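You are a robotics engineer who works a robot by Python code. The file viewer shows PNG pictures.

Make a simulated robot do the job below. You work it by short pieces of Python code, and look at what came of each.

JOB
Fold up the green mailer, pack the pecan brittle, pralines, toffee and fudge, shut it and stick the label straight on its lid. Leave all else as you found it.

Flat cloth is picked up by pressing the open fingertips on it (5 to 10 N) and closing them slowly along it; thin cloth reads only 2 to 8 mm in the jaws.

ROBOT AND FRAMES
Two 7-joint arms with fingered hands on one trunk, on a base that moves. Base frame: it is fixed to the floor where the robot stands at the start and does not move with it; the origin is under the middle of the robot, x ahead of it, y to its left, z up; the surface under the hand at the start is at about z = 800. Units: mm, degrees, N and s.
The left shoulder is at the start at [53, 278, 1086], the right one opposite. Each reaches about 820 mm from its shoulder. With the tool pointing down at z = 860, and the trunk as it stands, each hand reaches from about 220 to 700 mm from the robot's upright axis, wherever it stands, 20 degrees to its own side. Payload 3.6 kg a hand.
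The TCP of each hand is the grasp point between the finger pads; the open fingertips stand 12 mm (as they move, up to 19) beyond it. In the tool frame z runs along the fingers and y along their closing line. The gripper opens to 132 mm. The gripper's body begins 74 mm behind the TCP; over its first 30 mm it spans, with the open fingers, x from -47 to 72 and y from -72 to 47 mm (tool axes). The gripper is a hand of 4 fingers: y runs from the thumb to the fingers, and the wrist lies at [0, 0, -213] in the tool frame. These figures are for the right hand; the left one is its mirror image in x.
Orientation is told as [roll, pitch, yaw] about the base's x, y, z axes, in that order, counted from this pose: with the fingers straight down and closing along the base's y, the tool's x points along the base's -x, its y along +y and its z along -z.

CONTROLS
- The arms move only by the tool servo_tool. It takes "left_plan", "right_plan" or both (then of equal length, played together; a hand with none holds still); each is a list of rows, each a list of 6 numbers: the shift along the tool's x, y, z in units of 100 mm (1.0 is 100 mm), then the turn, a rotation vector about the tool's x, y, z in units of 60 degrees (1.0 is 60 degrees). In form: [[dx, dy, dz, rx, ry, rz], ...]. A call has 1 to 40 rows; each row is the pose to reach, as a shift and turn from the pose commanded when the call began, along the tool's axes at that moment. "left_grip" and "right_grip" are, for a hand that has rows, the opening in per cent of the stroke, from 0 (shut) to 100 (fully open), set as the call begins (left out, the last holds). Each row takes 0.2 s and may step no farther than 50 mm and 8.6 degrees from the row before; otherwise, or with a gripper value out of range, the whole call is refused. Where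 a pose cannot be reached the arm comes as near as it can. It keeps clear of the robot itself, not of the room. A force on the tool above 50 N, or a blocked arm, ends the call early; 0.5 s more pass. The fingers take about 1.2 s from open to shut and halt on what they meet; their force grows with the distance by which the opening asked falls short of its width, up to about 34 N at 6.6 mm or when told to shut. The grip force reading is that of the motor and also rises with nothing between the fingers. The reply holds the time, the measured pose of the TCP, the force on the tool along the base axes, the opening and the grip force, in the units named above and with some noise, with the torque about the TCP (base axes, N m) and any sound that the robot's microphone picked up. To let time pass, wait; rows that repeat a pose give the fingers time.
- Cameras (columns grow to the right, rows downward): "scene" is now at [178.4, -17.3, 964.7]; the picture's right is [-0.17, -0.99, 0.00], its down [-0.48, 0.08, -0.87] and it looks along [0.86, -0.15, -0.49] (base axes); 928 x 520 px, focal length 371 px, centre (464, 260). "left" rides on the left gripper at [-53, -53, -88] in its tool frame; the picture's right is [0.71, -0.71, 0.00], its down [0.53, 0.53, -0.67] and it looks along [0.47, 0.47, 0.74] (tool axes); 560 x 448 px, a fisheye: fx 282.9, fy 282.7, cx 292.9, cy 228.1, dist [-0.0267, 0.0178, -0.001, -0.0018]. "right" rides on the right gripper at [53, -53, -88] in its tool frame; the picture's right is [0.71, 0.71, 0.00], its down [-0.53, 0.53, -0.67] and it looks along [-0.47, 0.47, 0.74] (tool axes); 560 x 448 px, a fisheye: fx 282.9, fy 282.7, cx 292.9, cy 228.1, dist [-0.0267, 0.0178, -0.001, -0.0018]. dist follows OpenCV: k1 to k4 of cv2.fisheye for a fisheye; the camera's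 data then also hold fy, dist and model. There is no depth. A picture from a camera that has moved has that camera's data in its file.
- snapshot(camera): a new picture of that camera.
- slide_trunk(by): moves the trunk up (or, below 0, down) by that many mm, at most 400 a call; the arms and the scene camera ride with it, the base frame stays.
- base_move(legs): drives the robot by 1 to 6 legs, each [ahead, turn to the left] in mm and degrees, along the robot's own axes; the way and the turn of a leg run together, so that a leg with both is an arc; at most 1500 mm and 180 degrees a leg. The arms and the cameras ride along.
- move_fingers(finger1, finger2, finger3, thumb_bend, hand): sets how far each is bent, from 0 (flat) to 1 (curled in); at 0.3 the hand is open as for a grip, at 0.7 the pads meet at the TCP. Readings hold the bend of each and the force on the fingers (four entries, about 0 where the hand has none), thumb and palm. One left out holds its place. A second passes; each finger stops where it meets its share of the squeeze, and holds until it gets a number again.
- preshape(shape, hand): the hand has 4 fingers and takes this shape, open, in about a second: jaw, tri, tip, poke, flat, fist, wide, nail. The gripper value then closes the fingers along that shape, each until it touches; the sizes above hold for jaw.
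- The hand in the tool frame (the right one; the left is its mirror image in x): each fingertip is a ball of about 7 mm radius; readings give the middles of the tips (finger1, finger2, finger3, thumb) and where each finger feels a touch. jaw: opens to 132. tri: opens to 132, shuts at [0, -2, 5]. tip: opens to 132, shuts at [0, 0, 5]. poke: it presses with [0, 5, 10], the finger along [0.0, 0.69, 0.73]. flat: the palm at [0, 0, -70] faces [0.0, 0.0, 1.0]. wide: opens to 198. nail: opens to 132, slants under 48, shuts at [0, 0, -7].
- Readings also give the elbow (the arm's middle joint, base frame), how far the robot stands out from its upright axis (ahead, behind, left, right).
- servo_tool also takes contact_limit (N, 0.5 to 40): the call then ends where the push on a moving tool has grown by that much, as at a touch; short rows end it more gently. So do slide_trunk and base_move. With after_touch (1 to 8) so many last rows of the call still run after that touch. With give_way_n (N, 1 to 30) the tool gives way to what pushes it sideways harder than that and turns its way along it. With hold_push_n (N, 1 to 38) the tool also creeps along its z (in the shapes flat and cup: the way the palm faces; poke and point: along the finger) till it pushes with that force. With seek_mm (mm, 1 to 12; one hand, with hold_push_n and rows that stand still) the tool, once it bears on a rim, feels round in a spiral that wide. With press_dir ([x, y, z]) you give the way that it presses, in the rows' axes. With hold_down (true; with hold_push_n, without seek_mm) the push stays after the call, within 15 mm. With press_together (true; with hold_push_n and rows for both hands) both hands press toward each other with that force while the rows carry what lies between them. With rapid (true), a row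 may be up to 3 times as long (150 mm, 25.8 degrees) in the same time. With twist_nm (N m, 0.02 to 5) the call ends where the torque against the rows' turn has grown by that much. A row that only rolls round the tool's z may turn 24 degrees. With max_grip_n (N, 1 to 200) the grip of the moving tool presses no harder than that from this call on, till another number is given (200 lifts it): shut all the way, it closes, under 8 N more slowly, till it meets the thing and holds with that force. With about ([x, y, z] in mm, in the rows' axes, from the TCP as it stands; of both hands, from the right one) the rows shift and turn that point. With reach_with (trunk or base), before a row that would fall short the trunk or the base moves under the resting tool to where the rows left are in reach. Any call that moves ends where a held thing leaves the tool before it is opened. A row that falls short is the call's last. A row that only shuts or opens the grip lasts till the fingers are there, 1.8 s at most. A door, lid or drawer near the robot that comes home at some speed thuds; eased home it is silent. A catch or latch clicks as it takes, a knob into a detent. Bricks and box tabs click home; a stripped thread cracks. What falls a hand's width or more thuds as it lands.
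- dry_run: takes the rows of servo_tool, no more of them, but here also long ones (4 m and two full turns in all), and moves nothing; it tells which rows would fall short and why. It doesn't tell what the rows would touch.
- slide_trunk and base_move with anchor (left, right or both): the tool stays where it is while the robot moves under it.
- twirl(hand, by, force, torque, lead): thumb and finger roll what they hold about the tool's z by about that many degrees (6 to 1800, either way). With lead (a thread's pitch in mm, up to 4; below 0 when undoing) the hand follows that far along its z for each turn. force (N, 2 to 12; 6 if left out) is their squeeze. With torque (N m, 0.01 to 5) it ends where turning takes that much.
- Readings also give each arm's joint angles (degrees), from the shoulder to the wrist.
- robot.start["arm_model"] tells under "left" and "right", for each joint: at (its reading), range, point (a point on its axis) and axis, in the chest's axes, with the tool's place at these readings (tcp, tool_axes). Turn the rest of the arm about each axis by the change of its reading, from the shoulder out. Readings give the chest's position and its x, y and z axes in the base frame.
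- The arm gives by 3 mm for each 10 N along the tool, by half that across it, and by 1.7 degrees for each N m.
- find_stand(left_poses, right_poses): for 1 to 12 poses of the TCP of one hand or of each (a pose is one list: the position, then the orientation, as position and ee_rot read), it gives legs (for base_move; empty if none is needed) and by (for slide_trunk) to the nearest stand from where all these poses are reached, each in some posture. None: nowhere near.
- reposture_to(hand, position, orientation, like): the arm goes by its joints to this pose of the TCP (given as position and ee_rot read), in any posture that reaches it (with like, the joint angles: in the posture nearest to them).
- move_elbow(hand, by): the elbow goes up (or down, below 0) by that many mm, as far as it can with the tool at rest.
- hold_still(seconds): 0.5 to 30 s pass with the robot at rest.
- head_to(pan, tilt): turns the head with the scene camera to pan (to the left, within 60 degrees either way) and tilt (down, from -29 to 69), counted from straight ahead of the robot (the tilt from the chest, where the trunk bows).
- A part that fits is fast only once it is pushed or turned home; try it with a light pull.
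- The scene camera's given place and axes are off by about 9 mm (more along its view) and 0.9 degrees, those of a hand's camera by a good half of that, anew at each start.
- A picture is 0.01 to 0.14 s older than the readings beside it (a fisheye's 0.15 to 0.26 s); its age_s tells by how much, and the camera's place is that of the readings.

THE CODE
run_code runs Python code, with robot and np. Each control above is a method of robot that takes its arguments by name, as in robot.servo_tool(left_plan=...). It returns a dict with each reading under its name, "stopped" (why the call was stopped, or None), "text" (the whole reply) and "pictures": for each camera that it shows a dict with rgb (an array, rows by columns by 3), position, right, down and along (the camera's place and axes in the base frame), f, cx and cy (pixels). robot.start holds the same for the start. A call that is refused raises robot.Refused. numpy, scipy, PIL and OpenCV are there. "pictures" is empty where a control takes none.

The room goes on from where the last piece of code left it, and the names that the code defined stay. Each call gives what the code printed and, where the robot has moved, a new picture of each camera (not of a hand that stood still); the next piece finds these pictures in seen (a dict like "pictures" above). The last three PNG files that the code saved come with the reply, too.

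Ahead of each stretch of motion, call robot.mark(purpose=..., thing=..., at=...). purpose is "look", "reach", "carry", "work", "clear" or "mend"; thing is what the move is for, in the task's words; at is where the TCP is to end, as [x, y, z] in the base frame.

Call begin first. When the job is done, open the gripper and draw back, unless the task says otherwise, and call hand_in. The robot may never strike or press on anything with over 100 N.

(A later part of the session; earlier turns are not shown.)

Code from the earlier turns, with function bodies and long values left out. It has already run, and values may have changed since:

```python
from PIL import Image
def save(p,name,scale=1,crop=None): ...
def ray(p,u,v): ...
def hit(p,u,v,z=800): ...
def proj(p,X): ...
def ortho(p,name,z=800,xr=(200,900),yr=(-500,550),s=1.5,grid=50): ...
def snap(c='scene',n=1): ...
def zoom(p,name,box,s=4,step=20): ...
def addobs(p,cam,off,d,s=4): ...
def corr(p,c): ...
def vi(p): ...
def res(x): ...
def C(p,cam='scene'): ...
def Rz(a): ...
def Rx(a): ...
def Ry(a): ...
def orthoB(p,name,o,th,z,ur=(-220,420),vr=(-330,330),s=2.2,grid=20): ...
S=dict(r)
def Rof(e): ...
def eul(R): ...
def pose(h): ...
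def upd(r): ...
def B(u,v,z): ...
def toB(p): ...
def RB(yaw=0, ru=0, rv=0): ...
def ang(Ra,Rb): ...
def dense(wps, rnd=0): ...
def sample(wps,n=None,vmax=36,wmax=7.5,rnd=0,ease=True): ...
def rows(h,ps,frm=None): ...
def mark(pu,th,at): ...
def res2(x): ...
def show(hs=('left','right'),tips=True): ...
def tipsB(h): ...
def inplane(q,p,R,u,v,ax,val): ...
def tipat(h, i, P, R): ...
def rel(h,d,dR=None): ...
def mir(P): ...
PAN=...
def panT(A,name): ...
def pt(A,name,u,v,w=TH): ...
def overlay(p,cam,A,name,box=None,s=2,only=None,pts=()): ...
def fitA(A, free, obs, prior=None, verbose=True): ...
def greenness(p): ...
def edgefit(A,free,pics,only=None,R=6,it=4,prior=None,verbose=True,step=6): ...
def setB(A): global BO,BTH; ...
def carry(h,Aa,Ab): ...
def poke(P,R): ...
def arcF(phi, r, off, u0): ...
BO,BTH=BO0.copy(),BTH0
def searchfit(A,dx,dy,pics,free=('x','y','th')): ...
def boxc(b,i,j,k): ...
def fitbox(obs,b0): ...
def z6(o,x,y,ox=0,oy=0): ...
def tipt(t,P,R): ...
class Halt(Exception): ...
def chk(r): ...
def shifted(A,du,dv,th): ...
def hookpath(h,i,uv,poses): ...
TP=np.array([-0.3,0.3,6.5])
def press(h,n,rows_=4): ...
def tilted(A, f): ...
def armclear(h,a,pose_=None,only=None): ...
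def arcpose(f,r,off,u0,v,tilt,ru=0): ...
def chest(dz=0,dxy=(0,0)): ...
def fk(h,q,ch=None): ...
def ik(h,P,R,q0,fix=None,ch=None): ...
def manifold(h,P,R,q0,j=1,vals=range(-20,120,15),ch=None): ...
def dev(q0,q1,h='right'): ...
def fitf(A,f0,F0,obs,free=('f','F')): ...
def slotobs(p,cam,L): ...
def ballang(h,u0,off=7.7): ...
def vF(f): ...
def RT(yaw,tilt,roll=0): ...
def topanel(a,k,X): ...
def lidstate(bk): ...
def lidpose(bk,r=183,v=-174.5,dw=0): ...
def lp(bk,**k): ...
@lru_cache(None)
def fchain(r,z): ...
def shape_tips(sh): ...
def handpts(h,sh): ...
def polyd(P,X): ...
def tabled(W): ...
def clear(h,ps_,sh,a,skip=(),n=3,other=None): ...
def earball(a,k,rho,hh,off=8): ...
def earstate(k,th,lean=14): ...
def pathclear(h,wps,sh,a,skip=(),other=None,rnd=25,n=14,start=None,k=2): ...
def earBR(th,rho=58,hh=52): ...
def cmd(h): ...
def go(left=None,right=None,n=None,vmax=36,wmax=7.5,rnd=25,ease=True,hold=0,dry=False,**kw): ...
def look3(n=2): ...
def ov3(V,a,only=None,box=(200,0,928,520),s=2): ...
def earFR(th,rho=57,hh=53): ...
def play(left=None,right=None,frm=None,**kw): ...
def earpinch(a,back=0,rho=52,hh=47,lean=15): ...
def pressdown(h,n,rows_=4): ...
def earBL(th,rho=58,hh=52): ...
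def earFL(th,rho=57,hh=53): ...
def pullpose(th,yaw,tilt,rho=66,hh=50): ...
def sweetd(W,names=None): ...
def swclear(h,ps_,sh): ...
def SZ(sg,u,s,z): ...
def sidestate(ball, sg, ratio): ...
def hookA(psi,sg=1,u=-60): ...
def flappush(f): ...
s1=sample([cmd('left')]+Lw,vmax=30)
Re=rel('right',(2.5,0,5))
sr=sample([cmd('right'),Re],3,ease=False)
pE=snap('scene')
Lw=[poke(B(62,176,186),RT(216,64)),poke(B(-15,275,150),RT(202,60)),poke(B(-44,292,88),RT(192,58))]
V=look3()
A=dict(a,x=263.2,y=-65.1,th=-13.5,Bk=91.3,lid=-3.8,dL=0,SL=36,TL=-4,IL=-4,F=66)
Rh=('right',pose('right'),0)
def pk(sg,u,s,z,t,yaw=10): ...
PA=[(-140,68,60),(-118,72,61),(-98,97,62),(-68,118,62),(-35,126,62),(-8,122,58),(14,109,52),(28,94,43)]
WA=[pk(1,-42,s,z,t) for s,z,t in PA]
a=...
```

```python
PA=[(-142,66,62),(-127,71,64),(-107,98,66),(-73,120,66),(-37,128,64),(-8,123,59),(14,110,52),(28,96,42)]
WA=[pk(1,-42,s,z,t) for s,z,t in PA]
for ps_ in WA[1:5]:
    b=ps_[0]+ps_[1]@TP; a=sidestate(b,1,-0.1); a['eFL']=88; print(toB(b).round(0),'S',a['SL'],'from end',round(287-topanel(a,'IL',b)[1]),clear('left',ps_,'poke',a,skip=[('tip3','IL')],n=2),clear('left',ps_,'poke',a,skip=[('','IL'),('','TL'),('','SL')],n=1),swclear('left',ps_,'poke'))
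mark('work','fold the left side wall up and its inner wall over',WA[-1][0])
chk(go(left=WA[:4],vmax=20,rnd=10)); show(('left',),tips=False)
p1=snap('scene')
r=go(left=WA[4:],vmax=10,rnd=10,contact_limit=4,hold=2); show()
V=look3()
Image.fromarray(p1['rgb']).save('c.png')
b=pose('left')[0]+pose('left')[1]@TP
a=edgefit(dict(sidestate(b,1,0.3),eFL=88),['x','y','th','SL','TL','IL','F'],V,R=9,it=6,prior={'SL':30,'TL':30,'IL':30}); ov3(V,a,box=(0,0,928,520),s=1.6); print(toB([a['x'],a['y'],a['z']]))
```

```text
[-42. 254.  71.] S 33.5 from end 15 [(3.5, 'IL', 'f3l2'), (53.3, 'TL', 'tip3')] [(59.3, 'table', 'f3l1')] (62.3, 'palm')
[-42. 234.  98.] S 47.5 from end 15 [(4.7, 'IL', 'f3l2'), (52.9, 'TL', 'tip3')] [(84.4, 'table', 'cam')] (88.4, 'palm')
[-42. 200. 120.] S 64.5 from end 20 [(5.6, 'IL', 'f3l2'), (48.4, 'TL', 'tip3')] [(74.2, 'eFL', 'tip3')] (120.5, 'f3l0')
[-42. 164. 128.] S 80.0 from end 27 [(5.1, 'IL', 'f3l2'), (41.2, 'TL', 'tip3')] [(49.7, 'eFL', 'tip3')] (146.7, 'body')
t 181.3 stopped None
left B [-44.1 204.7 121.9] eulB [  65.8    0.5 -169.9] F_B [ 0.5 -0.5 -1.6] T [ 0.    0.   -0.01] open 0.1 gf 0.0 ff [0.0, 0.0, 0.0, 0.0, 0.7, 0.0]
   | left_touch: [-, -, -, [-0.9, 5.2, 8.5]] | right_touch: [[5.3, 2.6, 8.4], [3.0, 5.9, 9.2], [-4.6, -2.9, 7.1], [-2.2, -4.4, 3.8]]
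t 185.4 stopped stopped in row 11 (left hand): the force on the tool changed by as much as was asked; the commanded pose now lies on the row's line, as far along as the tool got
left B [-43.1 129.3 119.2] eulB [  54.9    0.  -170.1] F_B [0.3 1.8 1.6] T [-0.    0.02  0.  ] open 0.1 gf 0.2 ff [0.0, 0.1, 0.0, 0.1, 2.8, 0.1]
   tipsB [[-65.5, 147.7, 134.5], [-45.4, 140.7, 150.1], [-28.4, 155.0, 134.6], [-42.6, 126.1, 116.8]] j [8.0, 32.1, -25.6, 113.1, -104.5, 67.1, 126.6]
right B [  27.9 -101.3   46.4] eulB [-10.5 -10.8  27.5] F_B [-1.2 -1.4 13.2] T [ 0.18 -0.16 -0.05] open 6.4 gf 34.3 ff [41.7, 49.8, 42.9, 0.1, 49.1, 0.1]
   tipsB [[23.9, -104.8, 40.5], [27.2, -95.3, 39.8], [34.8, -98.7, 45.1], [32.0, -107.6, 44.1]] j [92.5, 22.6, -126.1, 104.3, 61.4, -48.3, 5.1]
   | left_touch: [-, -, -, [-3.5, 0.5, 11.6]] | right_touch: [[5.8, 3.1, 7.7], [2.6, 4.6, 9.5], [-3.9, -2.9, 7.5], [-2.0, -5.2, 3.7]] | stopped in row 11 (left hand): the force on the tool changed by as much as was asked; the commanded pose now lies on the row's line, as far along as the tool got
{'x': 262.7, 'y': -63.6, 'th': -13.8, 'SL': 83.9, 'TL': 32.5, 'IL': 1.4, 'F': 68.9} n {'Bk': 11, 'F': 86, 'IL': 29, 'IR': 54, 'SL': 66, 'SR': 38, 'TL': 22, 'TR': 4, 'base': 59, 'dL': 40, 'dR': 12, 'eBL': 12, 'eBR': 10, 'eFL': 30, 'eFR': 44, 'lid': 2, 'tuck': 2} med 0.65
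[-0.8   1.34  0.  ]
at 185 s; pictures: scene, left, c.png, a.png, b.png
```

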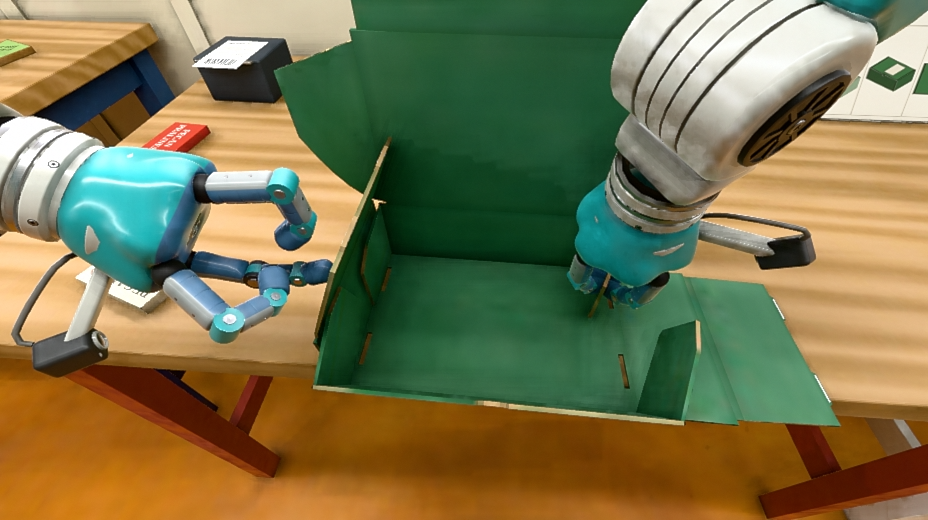

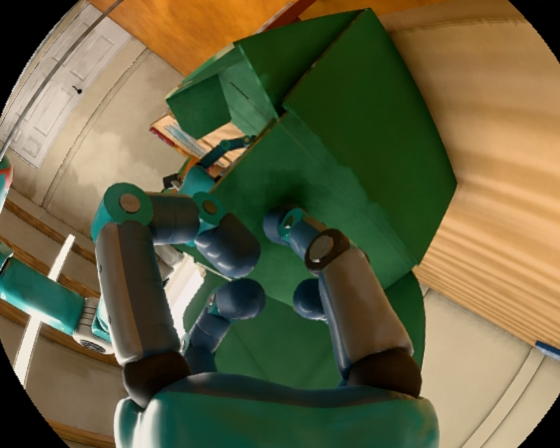

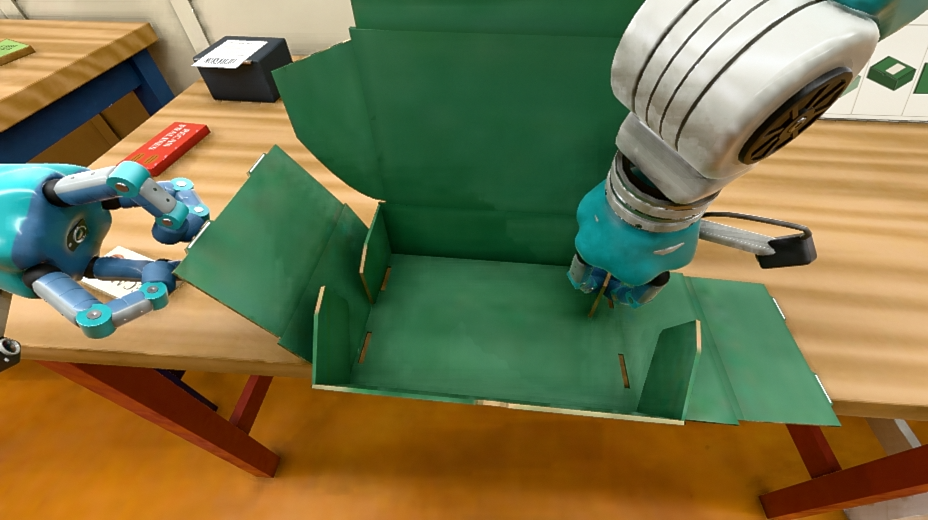

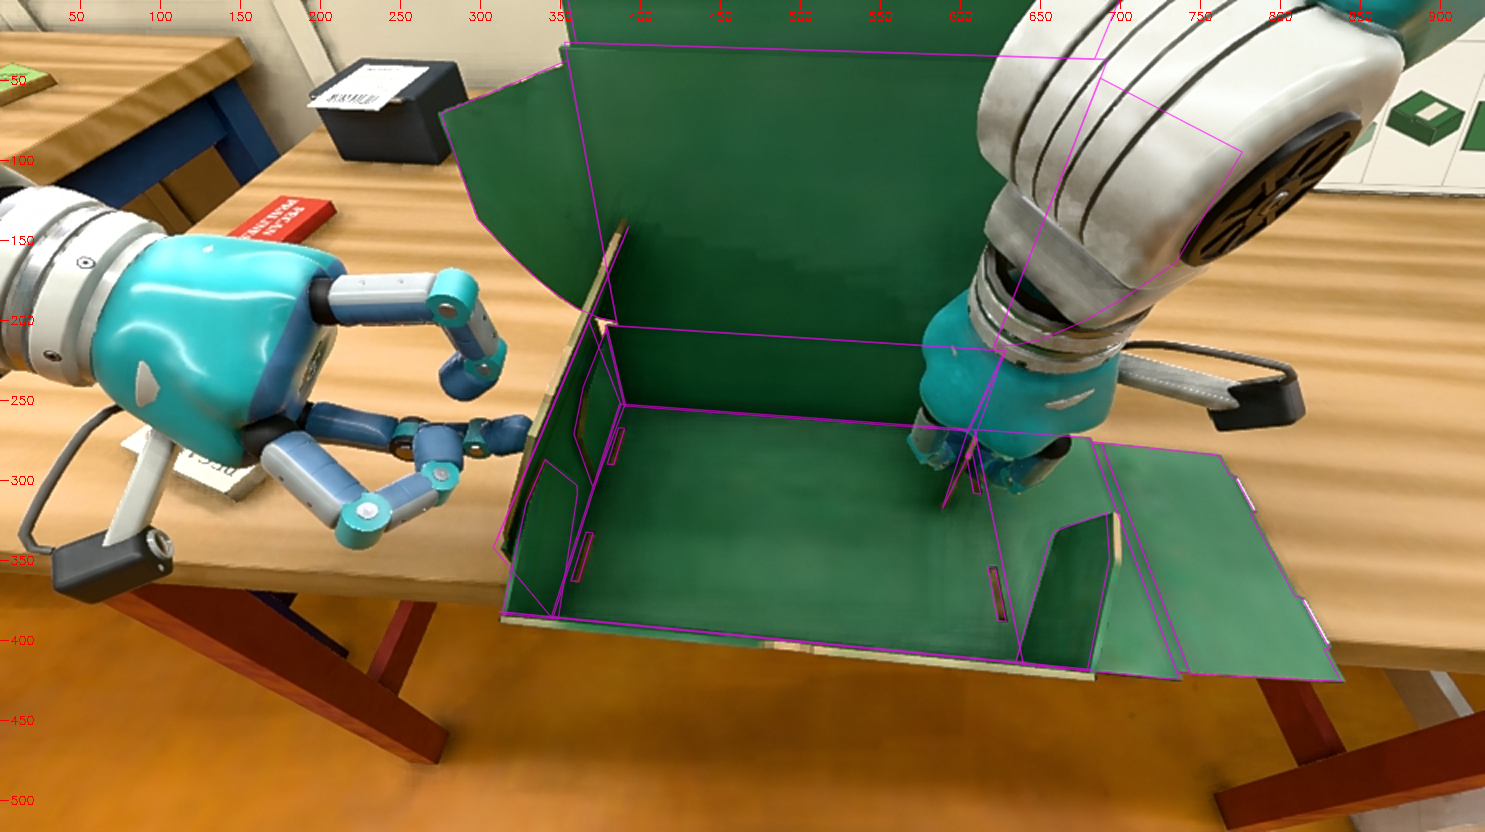

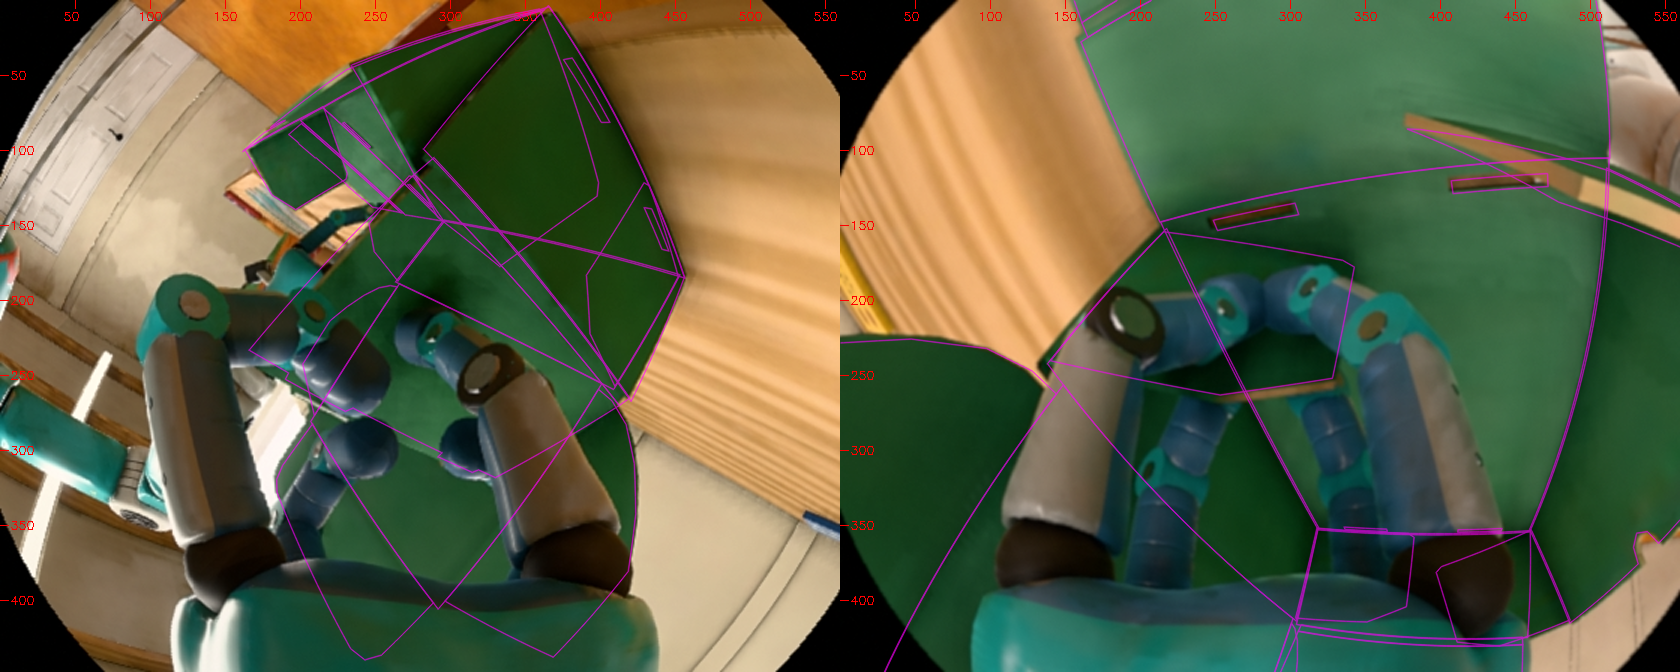

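```python
overlay(V[1][0],'right',a,'a.png',box=(110,110,370,290),s=5)
zoom(V[0][0],'b.png',(300,120,440,400),5,20)
zoom(V[2][0],'c.png',(340,160,480,320),7,10)
```

```text
at 185 s; pictures: a.png, b.png, c.png
```

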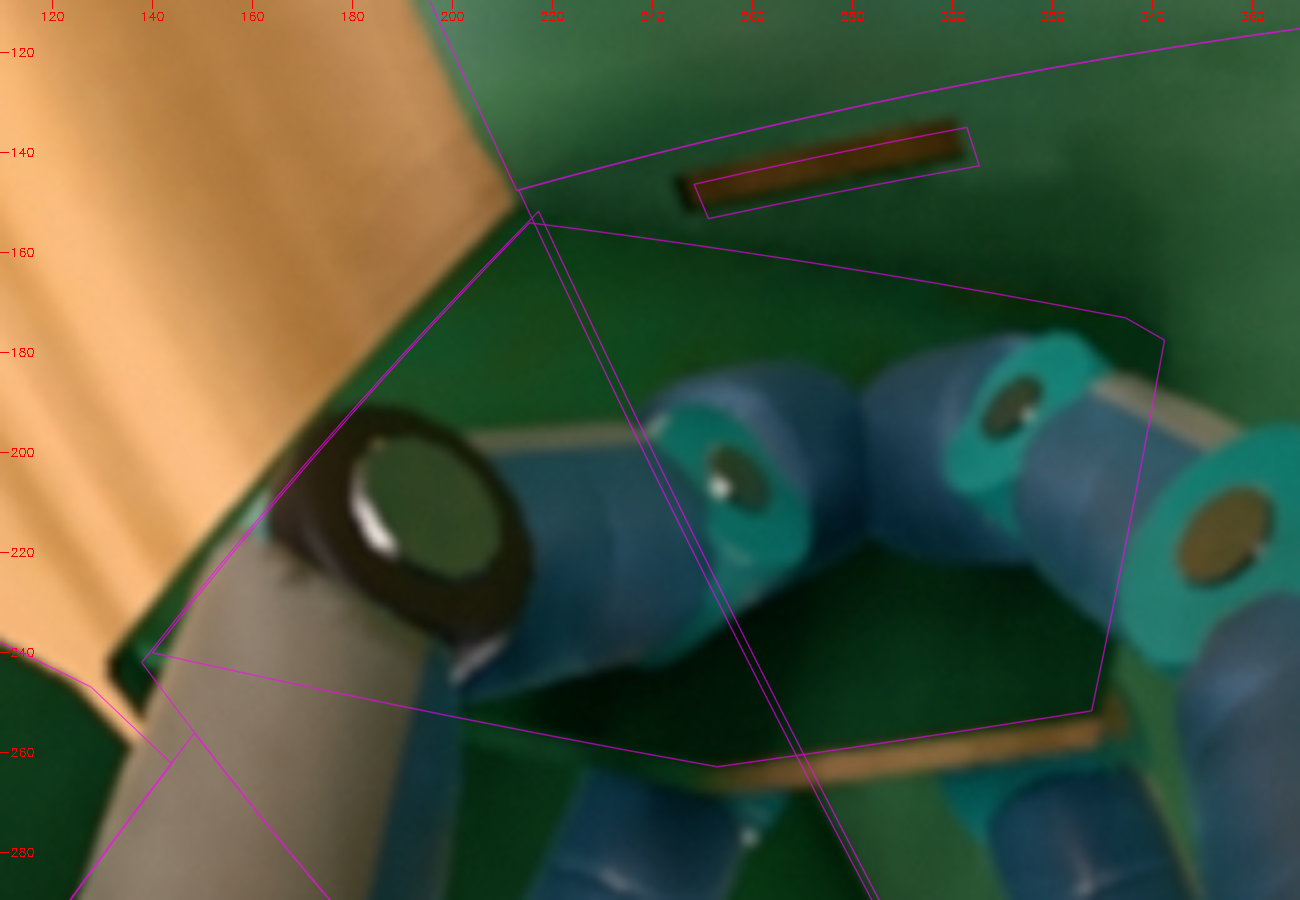

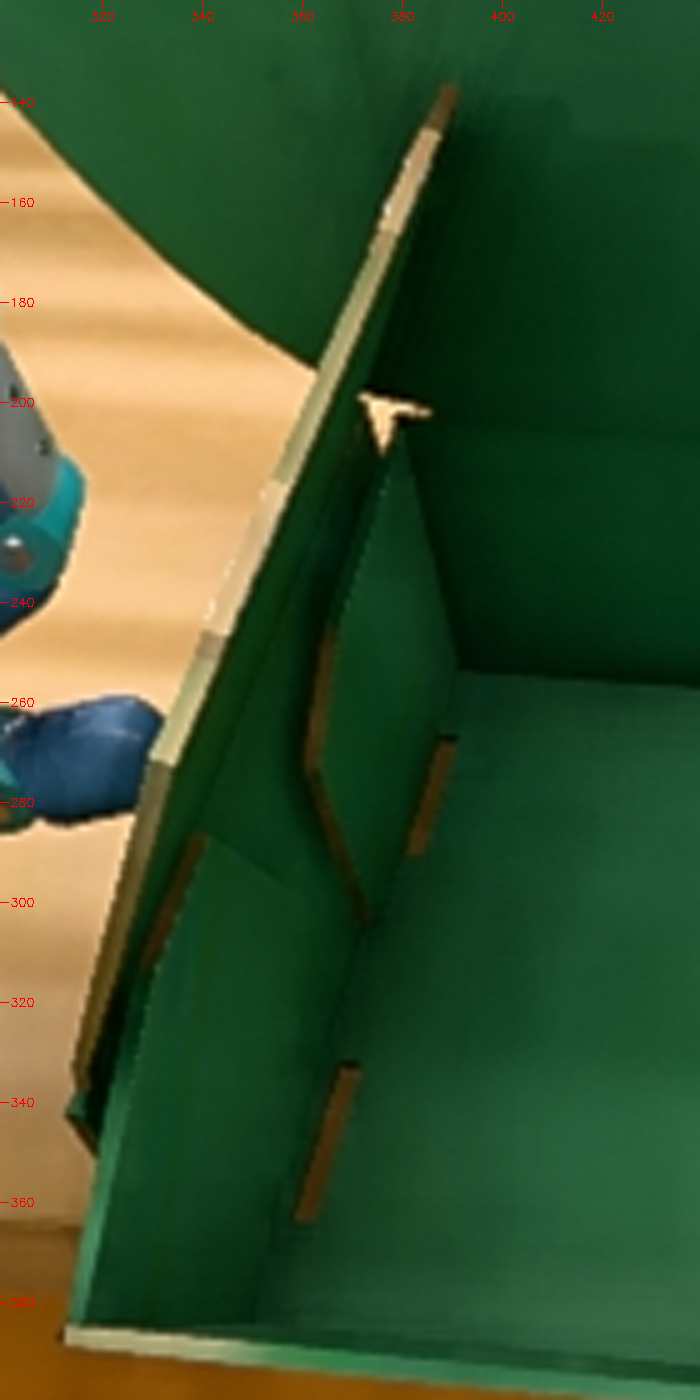

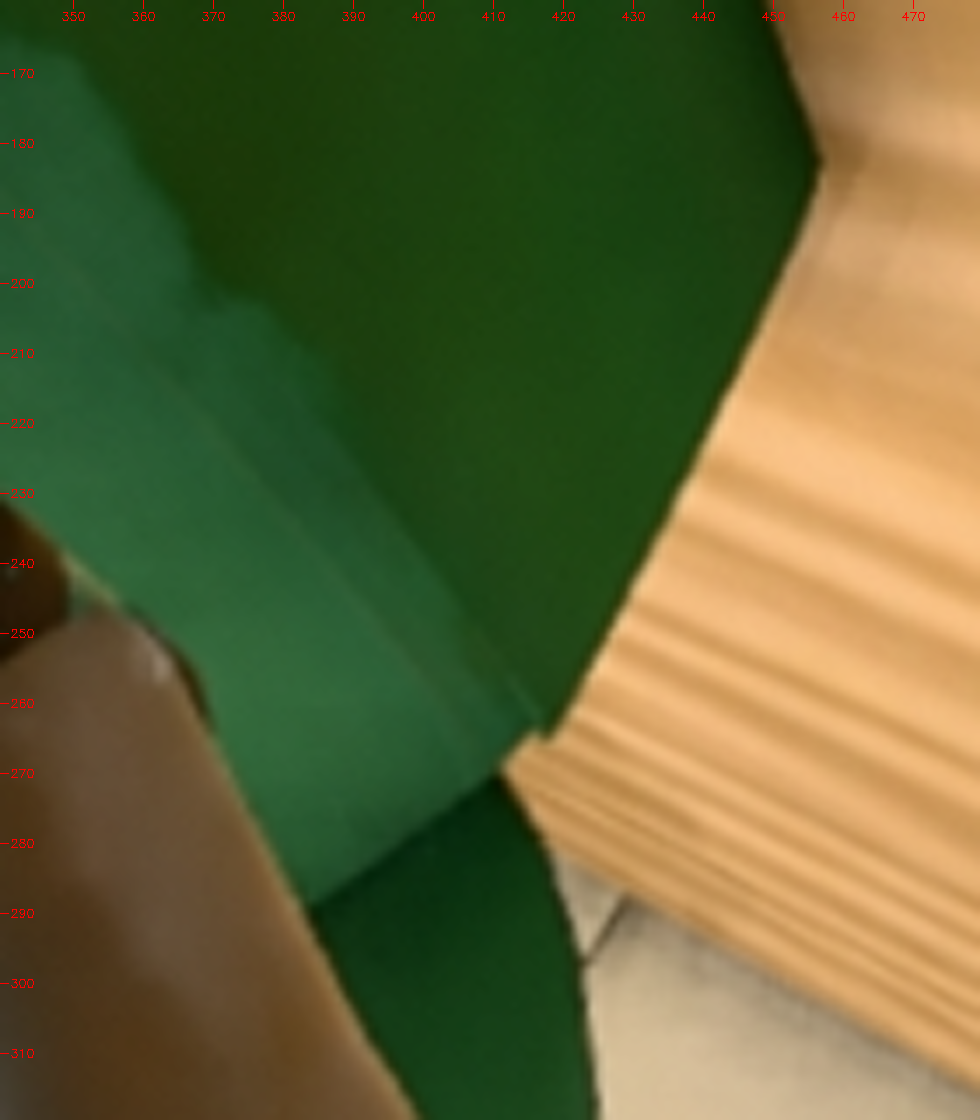

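```python
A=dict(a,x=262.9,y=-64.4,th=-13.7,F=67,eFL=87); setB(A)
Rh=('right',pose('right'),0)
RO,RI=11.7,58
SHB=[(73,5),(RI,5),(73,5),(RO,5)]
def rollpose(sg,uc,sO,zO,t,yaw=20,ro=RO):
    R=RT(180+yaw if sg>0 else -yaw,t); O=R@np.array([0,-ro,5.]); c=R@np.array([0,0,5.])
    P=SZ(sg,0,sO,zO)-O; du=uc-toB(P+c)[0]
    return (P+Rz(BTH)@np.array([du,0,0]),R)
def tipsof(h,ps_,sh):
    X,r,nm=handpts(h,sh); return np.array([ps_[0]+ps_[1]@X[nm.index(f'tip{i}')] for i in range(4)])
def rollstate(h,ps_,sh,a0,Fang=None):
    K='L' if h=='left' else 'R'; X,r,nm=handpts(h,sh); W=ps_[0]+X@ps_[1].T
    mI=np.array([n.startswith('f1') or n=='tip1' for n in nm]); mF=np.array([n.startswith('f0') or n=='tip0' for n in nm])
    def dist(a,k,m): T=panT(a,k); return (polyd(PAN[k][2],(W[m]-T[:3,3])@T[:3,:3])-r[m]).min()
    a=dict(a0,**{'S'+K:90})
    for ph in np.arange(185,10,-1.):
        a.update({'T'+K:ph/2,'I'+K:ph/2})
        if dist(a,'I'+K,mI)<0: break
    for f in np.arange(92,a0['F'],-0.5):
        a['F']=f
        if min(dist(a,'F',mF),dist(a,'eF'+K,mF))<0: break
    return a
for uc,zO,t in [(-54,52,76),(-40,52,74),(-24,52,70),(-24,50,55),(-25,48,40),(-27,46,25),(-30,45,10),(-32,45,0)]:
    ps_=rollpose(1,uc,-8,zO,t); a=rollstate('left',ps_,SHB,A); T=tipsof('left',ps_,SHB)
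    print(uc,zO,t,'F',a['F'],'phi',2*a['TL'],'I from end',round(287-topanel(a,'IL',T[1])[1]),[(round(toB(x)[0]),round(126.8-toB(x)[1]),round(toB(x)[2])) for x in T])
    print('      ',clear('left',ps_,SHB,a,skip=[('tip1','IL'),('tip3','SL'),('f0','F'),('tip0','F')],other=Rh,n=5))
WB=[poke(SZ(1,-45,-8,100),RT(193,62)),poke(SZ(1,-50,-12,82),RT(197,70)),rollpose(1,-54,-8.5,63,76,ro=0)]
print(go(left=WB+[rollpose(1,-24,-8,52,70),rollpose(1,-25,-8,48,40),rollpose(1,-32,-8,45,0)],dry=True))
```

```text
-54 52 76 F 67.5 phi 23.0 I from end 41 [(-123, 20, 63), (-49, 8, 120), (15, -30, 63), (-55, -8, 52)]
       [(1.2, 'eFL', 'tip3'), (4.5, 'SL', 'f3l2'), (4.9, 'IL', 'f1l2'), (20.1, 'TL', 'tip3'), (22.4, 'eBL', 'tip2')]
-40 52 74 F 72.0 phi 27.0 I from end 42 [(-109, 20, 63), (-35, 10, 119), (29, -30, 63), (-41, -8, 52)]
       [(0.7, 'eFL', 'tip3'), (4.6, 'SL', 'f3l2'), (5.3, 'IL', 'f1l2'), (20.1, 'TL', 'tip3'), (22.8, 'eBL', 'tip2')]
-24 52 70 F 86.0 phi 34.0 I from end 42 [(-93, 21, 63), (-17, 14, 117), (45, -29, 63), (-25, -8, 52)]
       [(0.4, 'eFL', 'tip3'), (4.8, 'SL', 'f3l2'), (5.3, 'IL', 'f1l2'), (12.6, 'TL', 'f0l1'), (22.9, 'eBL', 'tip2')]
-24 50 55 F 85.5 phi 62.0 I from end 42 [(-93, 23, 60), (-13, 30, 107), (45, -27, 60), (-26, -8, 50)]
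       [(0.5, 'eFL', 'tip3'), (5.4, 'IL', 'f1l2'), (5.4, 'SL', 'f3l2'), (10.3, 'TL', 'f0l1'), (20.3, 'eBL', 'tip2')]
-25 48 40 F 85.5 phi 88.0 I from end 38 [(-94, 25, 56), (-10, 42, 93), (44, -25, 56), (-28, -8, 48)]
       [(0.6, 'eFL', 'tip3'), (5.5, 'IL', 'f1l2'), (5.5, 'SL', 'f3l2'), (9.2, 'TL', 'f0l1'), (18.2, 'eBL', 'tip2')]
-27 46 25 F 85.5 phi 108.0 I from end 29 [(-96, 27, 51), (-9, 51, 75), (42, -23, 51), (-31, -8, 46)]
       [(0.7, 'eFL', 'tip3'), (4.7, 'IL', 'f1l2'), (5.3, 'SL', 'f3l2'), (8.3, 'TL', 'f0l1'), (16.5, 'eBL', 'tip2')]
-30 45 10 F 85.5 phi 124.0 I from end 19 [(-99, 28, 47), (-10, 57, 57), (39, -22, 47), (-34, -8, 45)]
       [(0.9, 'eFL', 'tip3'), (4.7, 'SL', 'f3l2'), (5.1, 'IL', 'f1l2'), (11.8, 'TL', 'f0l0'), (15.5, 'eBL', 'tip2')]
-32 45 0 F 85.5 phi 132.0 I from end 13 [(-101, 28, 45), (-12, 57, 45), (37, -22, 45), (-36, -8, 45)]
       [(1.0, 'eFL', 'tip3'), (4.1, 'SL', 'f3l2'), (4.7, 'IL', 'f1l2'), (10.8, 'TL', 'f2l1'), (12.6, 'eBL', 'f2l1')]
every row is in reach
left fingertips at the last pose, as now bent (base frame): [[242.0, 62.0, 878.0], [263.0, 45.0, 878.0], [280.0, 66.0, 878.0], [261.0, 64.0, 847.0]]
at 185 s; pictures: scene
```

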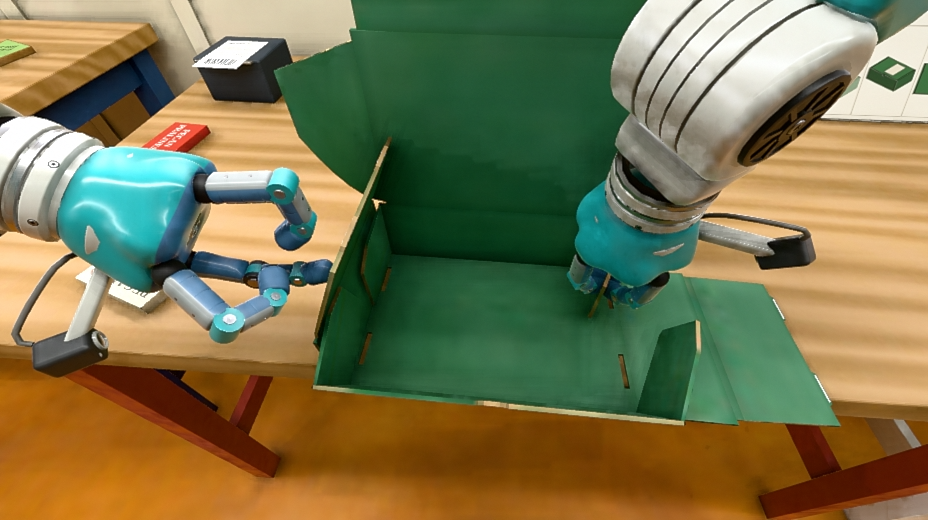

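```python
WB=[poke(SZ(1,-45,-8,101),RT(188,62)),poke(SZ(1,-50,-13,82),RT(187,70)),rollpose(1,-54,-11,64,76,yaw=6,ro=0)]
a0=dict(A,SL=88,TL=10,IL=10)
pathclear('left',WB,'poke',a0,n=5,k=3,rnd=8,skip=[('tip3','IL'),('tip3','TL'),('tip3','SL'),('tip3','eFL')]); print(swclear('left',WB[-1],SHB))
mark('work','fold the left inner wall over',WB[-1][0])
chk(go(left=WB,vmax=14,rnd=8)); show(('left',),tips=False)
r=upd(robot.move_fingers(finger1=0.3,finger2=0.39,finger3=0.3,thumb_bend=0.672,hand='left')); show(); print(S['left_fingertips'],S['left_bend'])
V=look3()
a=edgefit(dict(A,SL=87,TL=14,IL=8),['x','y','th','SL','TL','IL','F'],V,R=9,it=6,prior={'SL':30,'TL':30,'IL':30}); ov3(V,a,box=(0,0,928,520),s=1.6); print(toB([a['x'],a['y'],a['z']]))
```

```text
0 [-44. 136. 110.] [(5.5, 'IL', 'f3l2'), (14.4, 'TL', 'f3l2'), (15.8, 'eFL', 'f3l2')]
  1 [-46. 141. 101.] [(7.7, 'IL', 'f3l2'), (9.3, 'TL', 'f3l2'), (11.2, 'eFL', 'f3l2')]
  2 [-49. 144.  90.] [(7.5, 'IL', 'f3l2'), (7.5, 'TL', 'f3l2'), (8.5, 'SL', 'f3l2')]
  3 [-52. 145.  78.] [(7.1, 'SL', 'f3l2'), (7.4, 'TL', 'f3l2'), (10.2, 'eFL', 'f3l2')]
  4 [-55. 143.  65.] [(5.0, 'SL', 'f3l2'), (8.1, 'eFL', 'f3l2'), (13.1, 'TL', 'f3l2')]
(55.9, 'wrist')
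t 187.1 stopped None
left B [-54.1 143.4  65.6] eulB [  75.4   -0.3 -174. ] F_B [ 0.3  0.8 -0.2] T [ 0.01 -0.01 -0.01] open 0.1 gf 0.0 ff [0.0, 0.1, 0.0, 0.0, 0.9, 0.1]
   | left_touch: [-, -, -, [-4.7, 1.2, 13.0]] | right_touch: [[4.6, 2.8, 8.7], [3.1, 4.7, 8.7], [-4.0, -2.7, 7.5], [-1.9, -4.9, 4.1]]
t 188.4 stopped None
left B [-54.2 142.8  65.7] eulB [  75.3   -0.2 -174. ] F_B [-0.  -0.2 -1.3] T [0.01 0.01 0.01] open 23.4 gf 0.0 ff [0.0, 0.0, 0.0, 0.0, 0.0, 0.0]
   tipsB [[-83.7, 147.5, 68.0], [-54.2, 141.8, 99.4], [-26.1, 152.9, 67.5], [-54.5, 139.0, 45.4]] j [2.8, 25.3, -20.7, 89.0, -78.2, 69.7, 87.7]
right B [  28.7 -101.8   46.4] eulB [-10.6 -10.7  27.7] F_B [-1.3 -1.9 14. ] T [ 0.16 -0.15 -0.07] open 6.5 gf 34.0 ff [42.3, 49.6, 43.1, 0.2, 48.4, 0.0]
   tipsB [[24.7, -105.4, 40.5], [28.0, -95.8, 39.8], [35.6, -99.2, 45.0], [32.8, -108.1, 44.1]] j [92.5, 22.6, -126.1, 104.3, 61.4, -48.3, 5.1]
   | left_mean force: [0.22, 0.57, 0.04] | right_mean force: [-1.25, -1.0, 13.38] | right_touch: [[5.0, 3.1, 9.4], [2.7, 5.1, 9.5], [-3.6, -3.0, 6.8], [-2.1, -5.1, 3.7]]
[[-28.9, 0.2, -8.0], [-0.3, 32.8, -7.6], [29.0, 0.1, -7.3], [-0.7, -18.7, 8.8]] [0.6, 0.57, 0.6, 0.67]
{'x': 264.8, 'y': -65.0, 'th': -13.8, 'SL': 89.6, 'TL': -135.9, 'IL': 141.4, 'F': 67.4} n {'Bk': 14, 'F': 131, 'IL': 20, 'IR': 52, 'SL': 37, 'SR': 42, 'TL': 4, 'TR': 4, 'base': 92, 'dL': 23, 'dR': 12, 'eBL': 17, 'eBR': 8, 'eFL': 16, 'eFR': 33, 'lid': 7, 'tuck': 2} med 1.0
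[ 2.03 -0.12  0.  ]
at 188 s; pictures: scene, left, a.png, b.png
```

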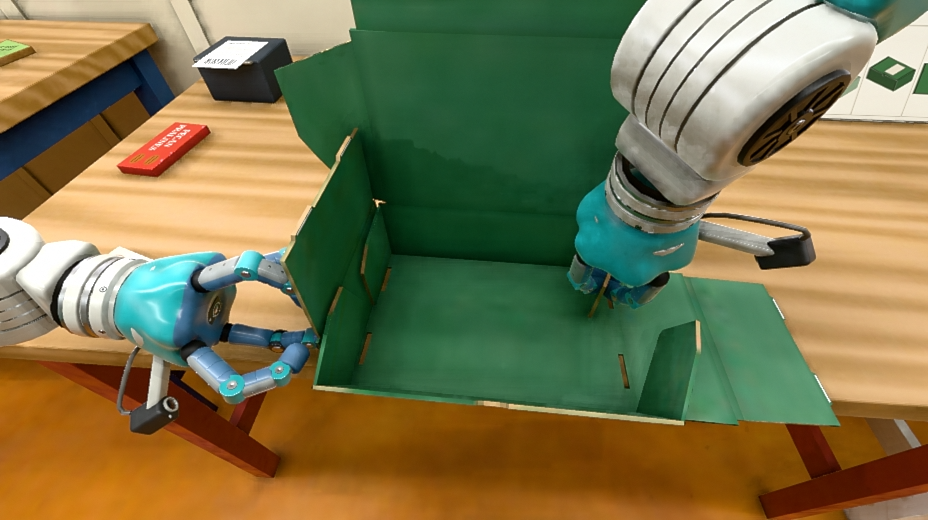

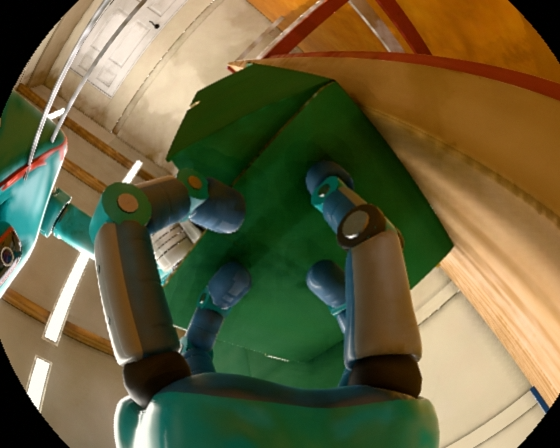

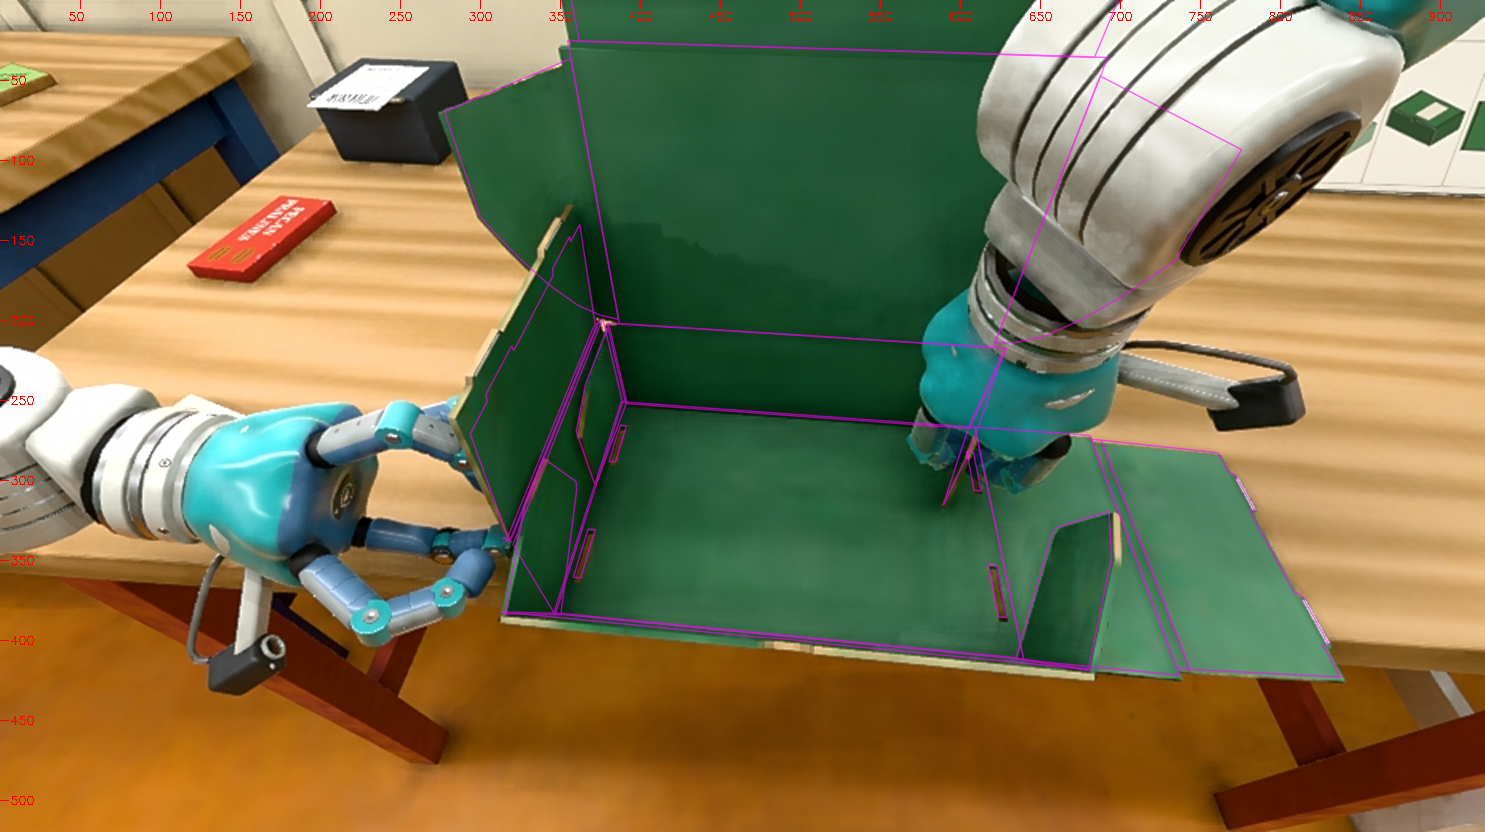

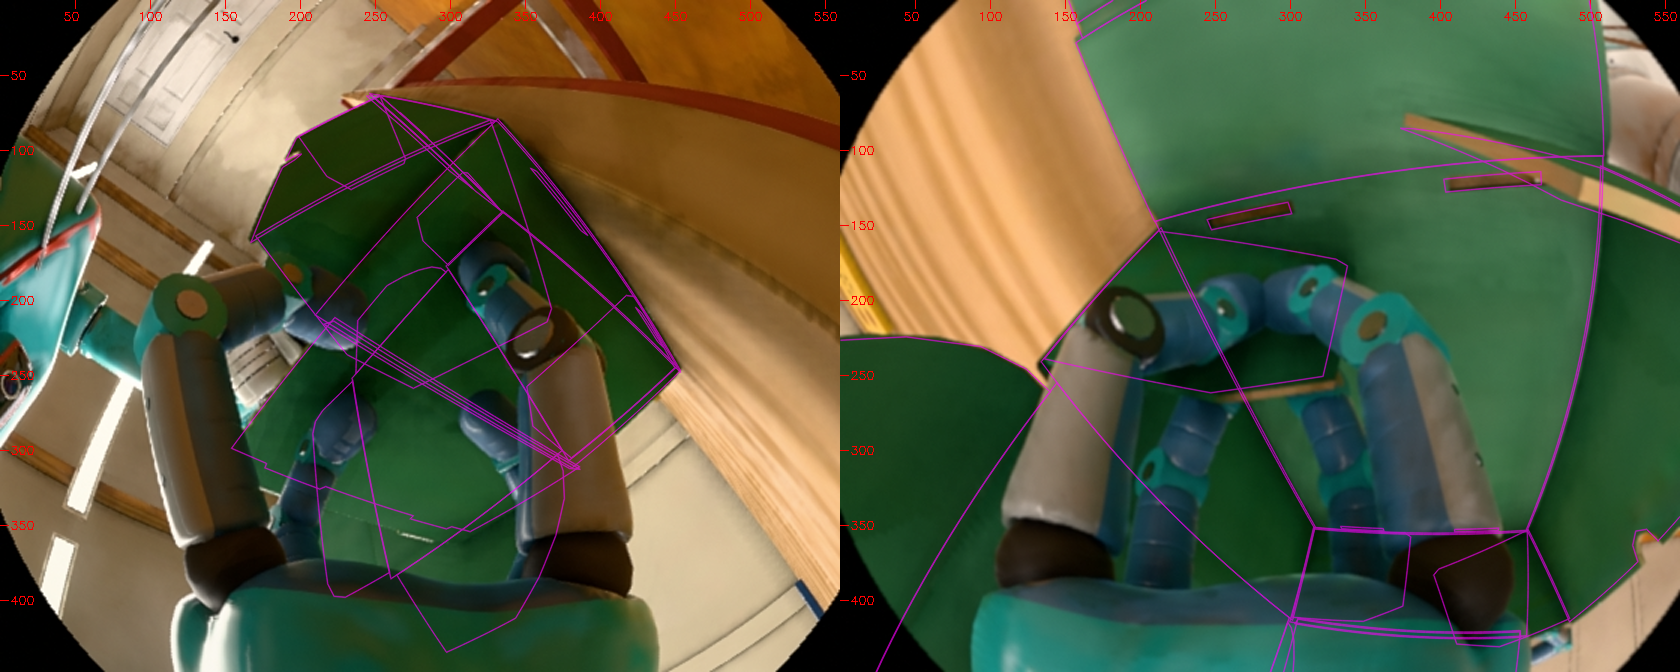

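```python
print(r['text'])
r2=robot.snapshot(camera='left'); print(r2['text'][:1500])
```

```text
time_s: 188.4
left_position: [244.1, 87.2, 865.7]
left_ee_rot: [75.3, -0.2, 172.3]
left_wrist_force: [-0.1, -0.2, -1.3]
left_mean force: [0.22, 0.57, 0.04]
left_torque: [0.01, 0.01, 0.01]
left_opening: 23.4
left_grasp_force: 0.0
left_shape: fingers
left_bend: [0.6, 0.57, 0.6, 0.67]
left_finger forces: [0.0, 0.0, 0.0, 0.0, 0.0, 0.0]
left_fingertips: [[-28.9, 0.2, -8.0], [-0.3, 32.8, -7.6], [29.0, 0.1, -7.3], [-0.7, -18.7, 8.8]]
left_joint angles: [2.8, 25.3, -20.7, 89.0, -78.2, 69.7, 87.7]
left_elbow: [14.6, 407.8, 981.4]
right_position: [266.7, -170.1, 846.4]
right_ee_rot: [-10.6, -10.7, 14.0]
right_wrist_force: [-1.7, -1.5, 14.0]
right_mean force: [-1.25, -1.0, 13.38]
right_still pressing with: 13
right_torque: [0.12, -0.18, -0.07]
right_opening: 6.5
right_grasp_force: 34.0
right_shape: jaw
right_bend: [0.7, 0.7, 0.71, 0.68]
right_finger forces: [42.3, 49.6, 43.1, 0.2, 48.4, 0.0]
right_fingertips: [[6.2, -0.4, 5.0], [-0.9, 6.8, 5.7], [-6.9, -0.4, 2.8], [-0.3, -6.9, 3.7]]
right_touch: [[5.0, 3.1, 9.4], [2.7, 5.1, 9.5], [-3.6, -3.0, 6.8], [-2.1, -5.1, 3.7]]
right_joint angles: [92.5, 22.6, -126.1, 104.3, 61.4, -48.3, 5.1]
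right_elbow: [209.6, -314.5, 1284.0]
trunk travel left (down, up): [-544.0, 132.0]
robot x, y, heading: [-102.9, 11.8, -8.1]
stands out: [427.0, 256.0, 478.0, 353.0]
chest position: [-102.0, 12.6, 1266.1]
chest axes: [[0.9907, -0.1359, -0.0044], [0.1359, 0.9907, -0.0001], [0.0044, -0.0005, 1.0]]
head pan, tilt: [0.1, 48.1]
taken
at 188 s; pictures: none, as the robot has not moved
```

```python
r=upd(robot.move_fingers(finger1=0.3,finger2=0.39,finger3=0.3,hand='left')); show(('left',)); print(S['left_fingertips'],S['left_bend'])
```

```text
t 189.7 stopped None
left B [-53.8 141.7  66.4] eulB [  75.8   -0.2 -174. ] F_B [-0.3  2.2  1.9] T [-0.13 -0.02 -0.05] open 39.9 gf 1.0 ff [0.1, 2.8, 0.1, 0.0, 0.0, 0.1]
   tipsB [[-107.3, 130.0, 65.1], [-51.7, 124.1, 116.8], [0.4, 141.3, 65.4], [-53.6, 139.8, 52.8]] j [2.8, 25.3, -20.5, 88.9, -77.8, 69.9, 87.5]
   | left_mean force: [0.29, 1.68, -0.05] | left_touch: [-, [-4.3, 57.0, 12.2], -, -] | right_mean force: [-1.12, -1.21, 13.45] | right_touch: [[4.6, 2.8, 9.0], [2.4, 5.1, 9.2], [-4.9, -3.0, 6.8], [-1.6, -5.0, 4.2]]
[[-54.4, 0.0, 6.2], [0.1, 53.2, 4.8], [53.9, 0.7, 6.1], [0.0, -12.7, 5.2]] [0.41, 0.41, 0.41, 0.67]
at 190 s; pictures: scene, left
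```

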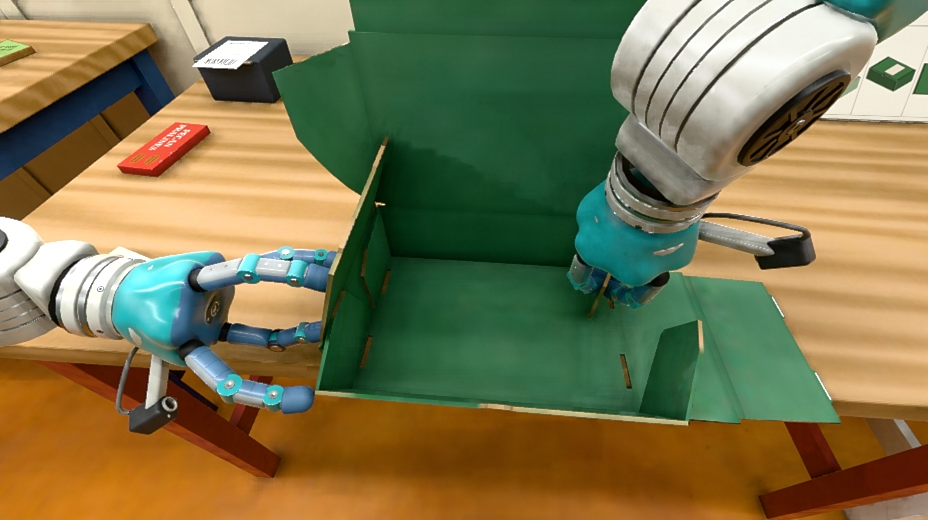

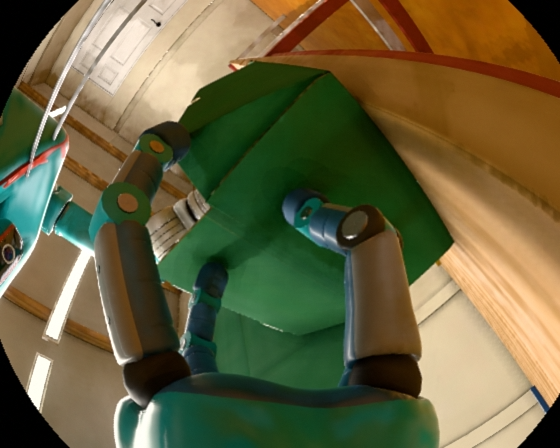

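```python
r=upd(robot.move_fingers(finger1=0.3,hand='left')); show(('left',)); print(S['left_fingertips'],S['left_bend'])
V=look3()
a=edgefit(dict(A,SL=87,TL=20,IL=12,th=-12.8,x=260.5,y=-65),['x','y','th','SL','IL','F'],V,R=7,it=6,prior={'SL':30,'TL':30,'IL':30}); ov3(V,a,box=(0,0,928,520),s=1.6); print(toB([a['x'],a['y'],a['z']]))
```

```text
t 191.4 stopped None
left B [-53.7 141.9  66.3] eulB [  75.8   -0.2 -174. ] F_B [-0.6  2.3  1.5] T [-0.17  0.01  0.  ] open 58.6 gf 1.2 ff [0.0, 3.1, 0.1, 0.0, 0.0, 0.0]
   tipsB [[-126.0, 128.8, 65.3], [-51.7, 120.4, 117.4], [18.2, 143.2, 65.0], [-53.6, 140.0, 52.7]] j [2.8, 25.3, -20.4, 88.8, -77.8, 69.9, 87.5]
   | left_mean force: [0.15, 1.73, 0.72] | left_touch: [-, [-4.4, 58.5, 15.0], -, -] | right_mean force: [-1.05, -1.03, 13.36] | right_touch: [[4.2, 3.5, 8.8], [2.9, 4.6, 8.8], [-4.4, -3.4, 6.6], [-1.7, -4.8, 3.8]]
[[-73.2, 0.1, 5.6], [-0.4, 54.8, 8.4], [71.7, 0.5, 6.3], [0.0, -12.7, 5.2]] [0.3, 0.41, 0.3, 0.67]
{'x': 260.9, 'y': -65.9, 'th': -12.9, 'SL': 81.2, 'IL': 16.6, 'F': 68.5} n {'Bk': 10, 'F': 126, 'IL': 35, 'IR': 59, 'SL': 56, 'SR': 48, 'TL': 17, 'TR': 3, 'base': 93, 'dL': 26, 'dR': 12, 'eBL': 16, 'eBR': 7, 'eFL': 27, 'eFR': 33, 'lid': 4, 'tuck': 3} med 0.78
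[-1.56 -1.89  0.  ]
at 191 s; pictures: scene, left, a.png, b.png
```

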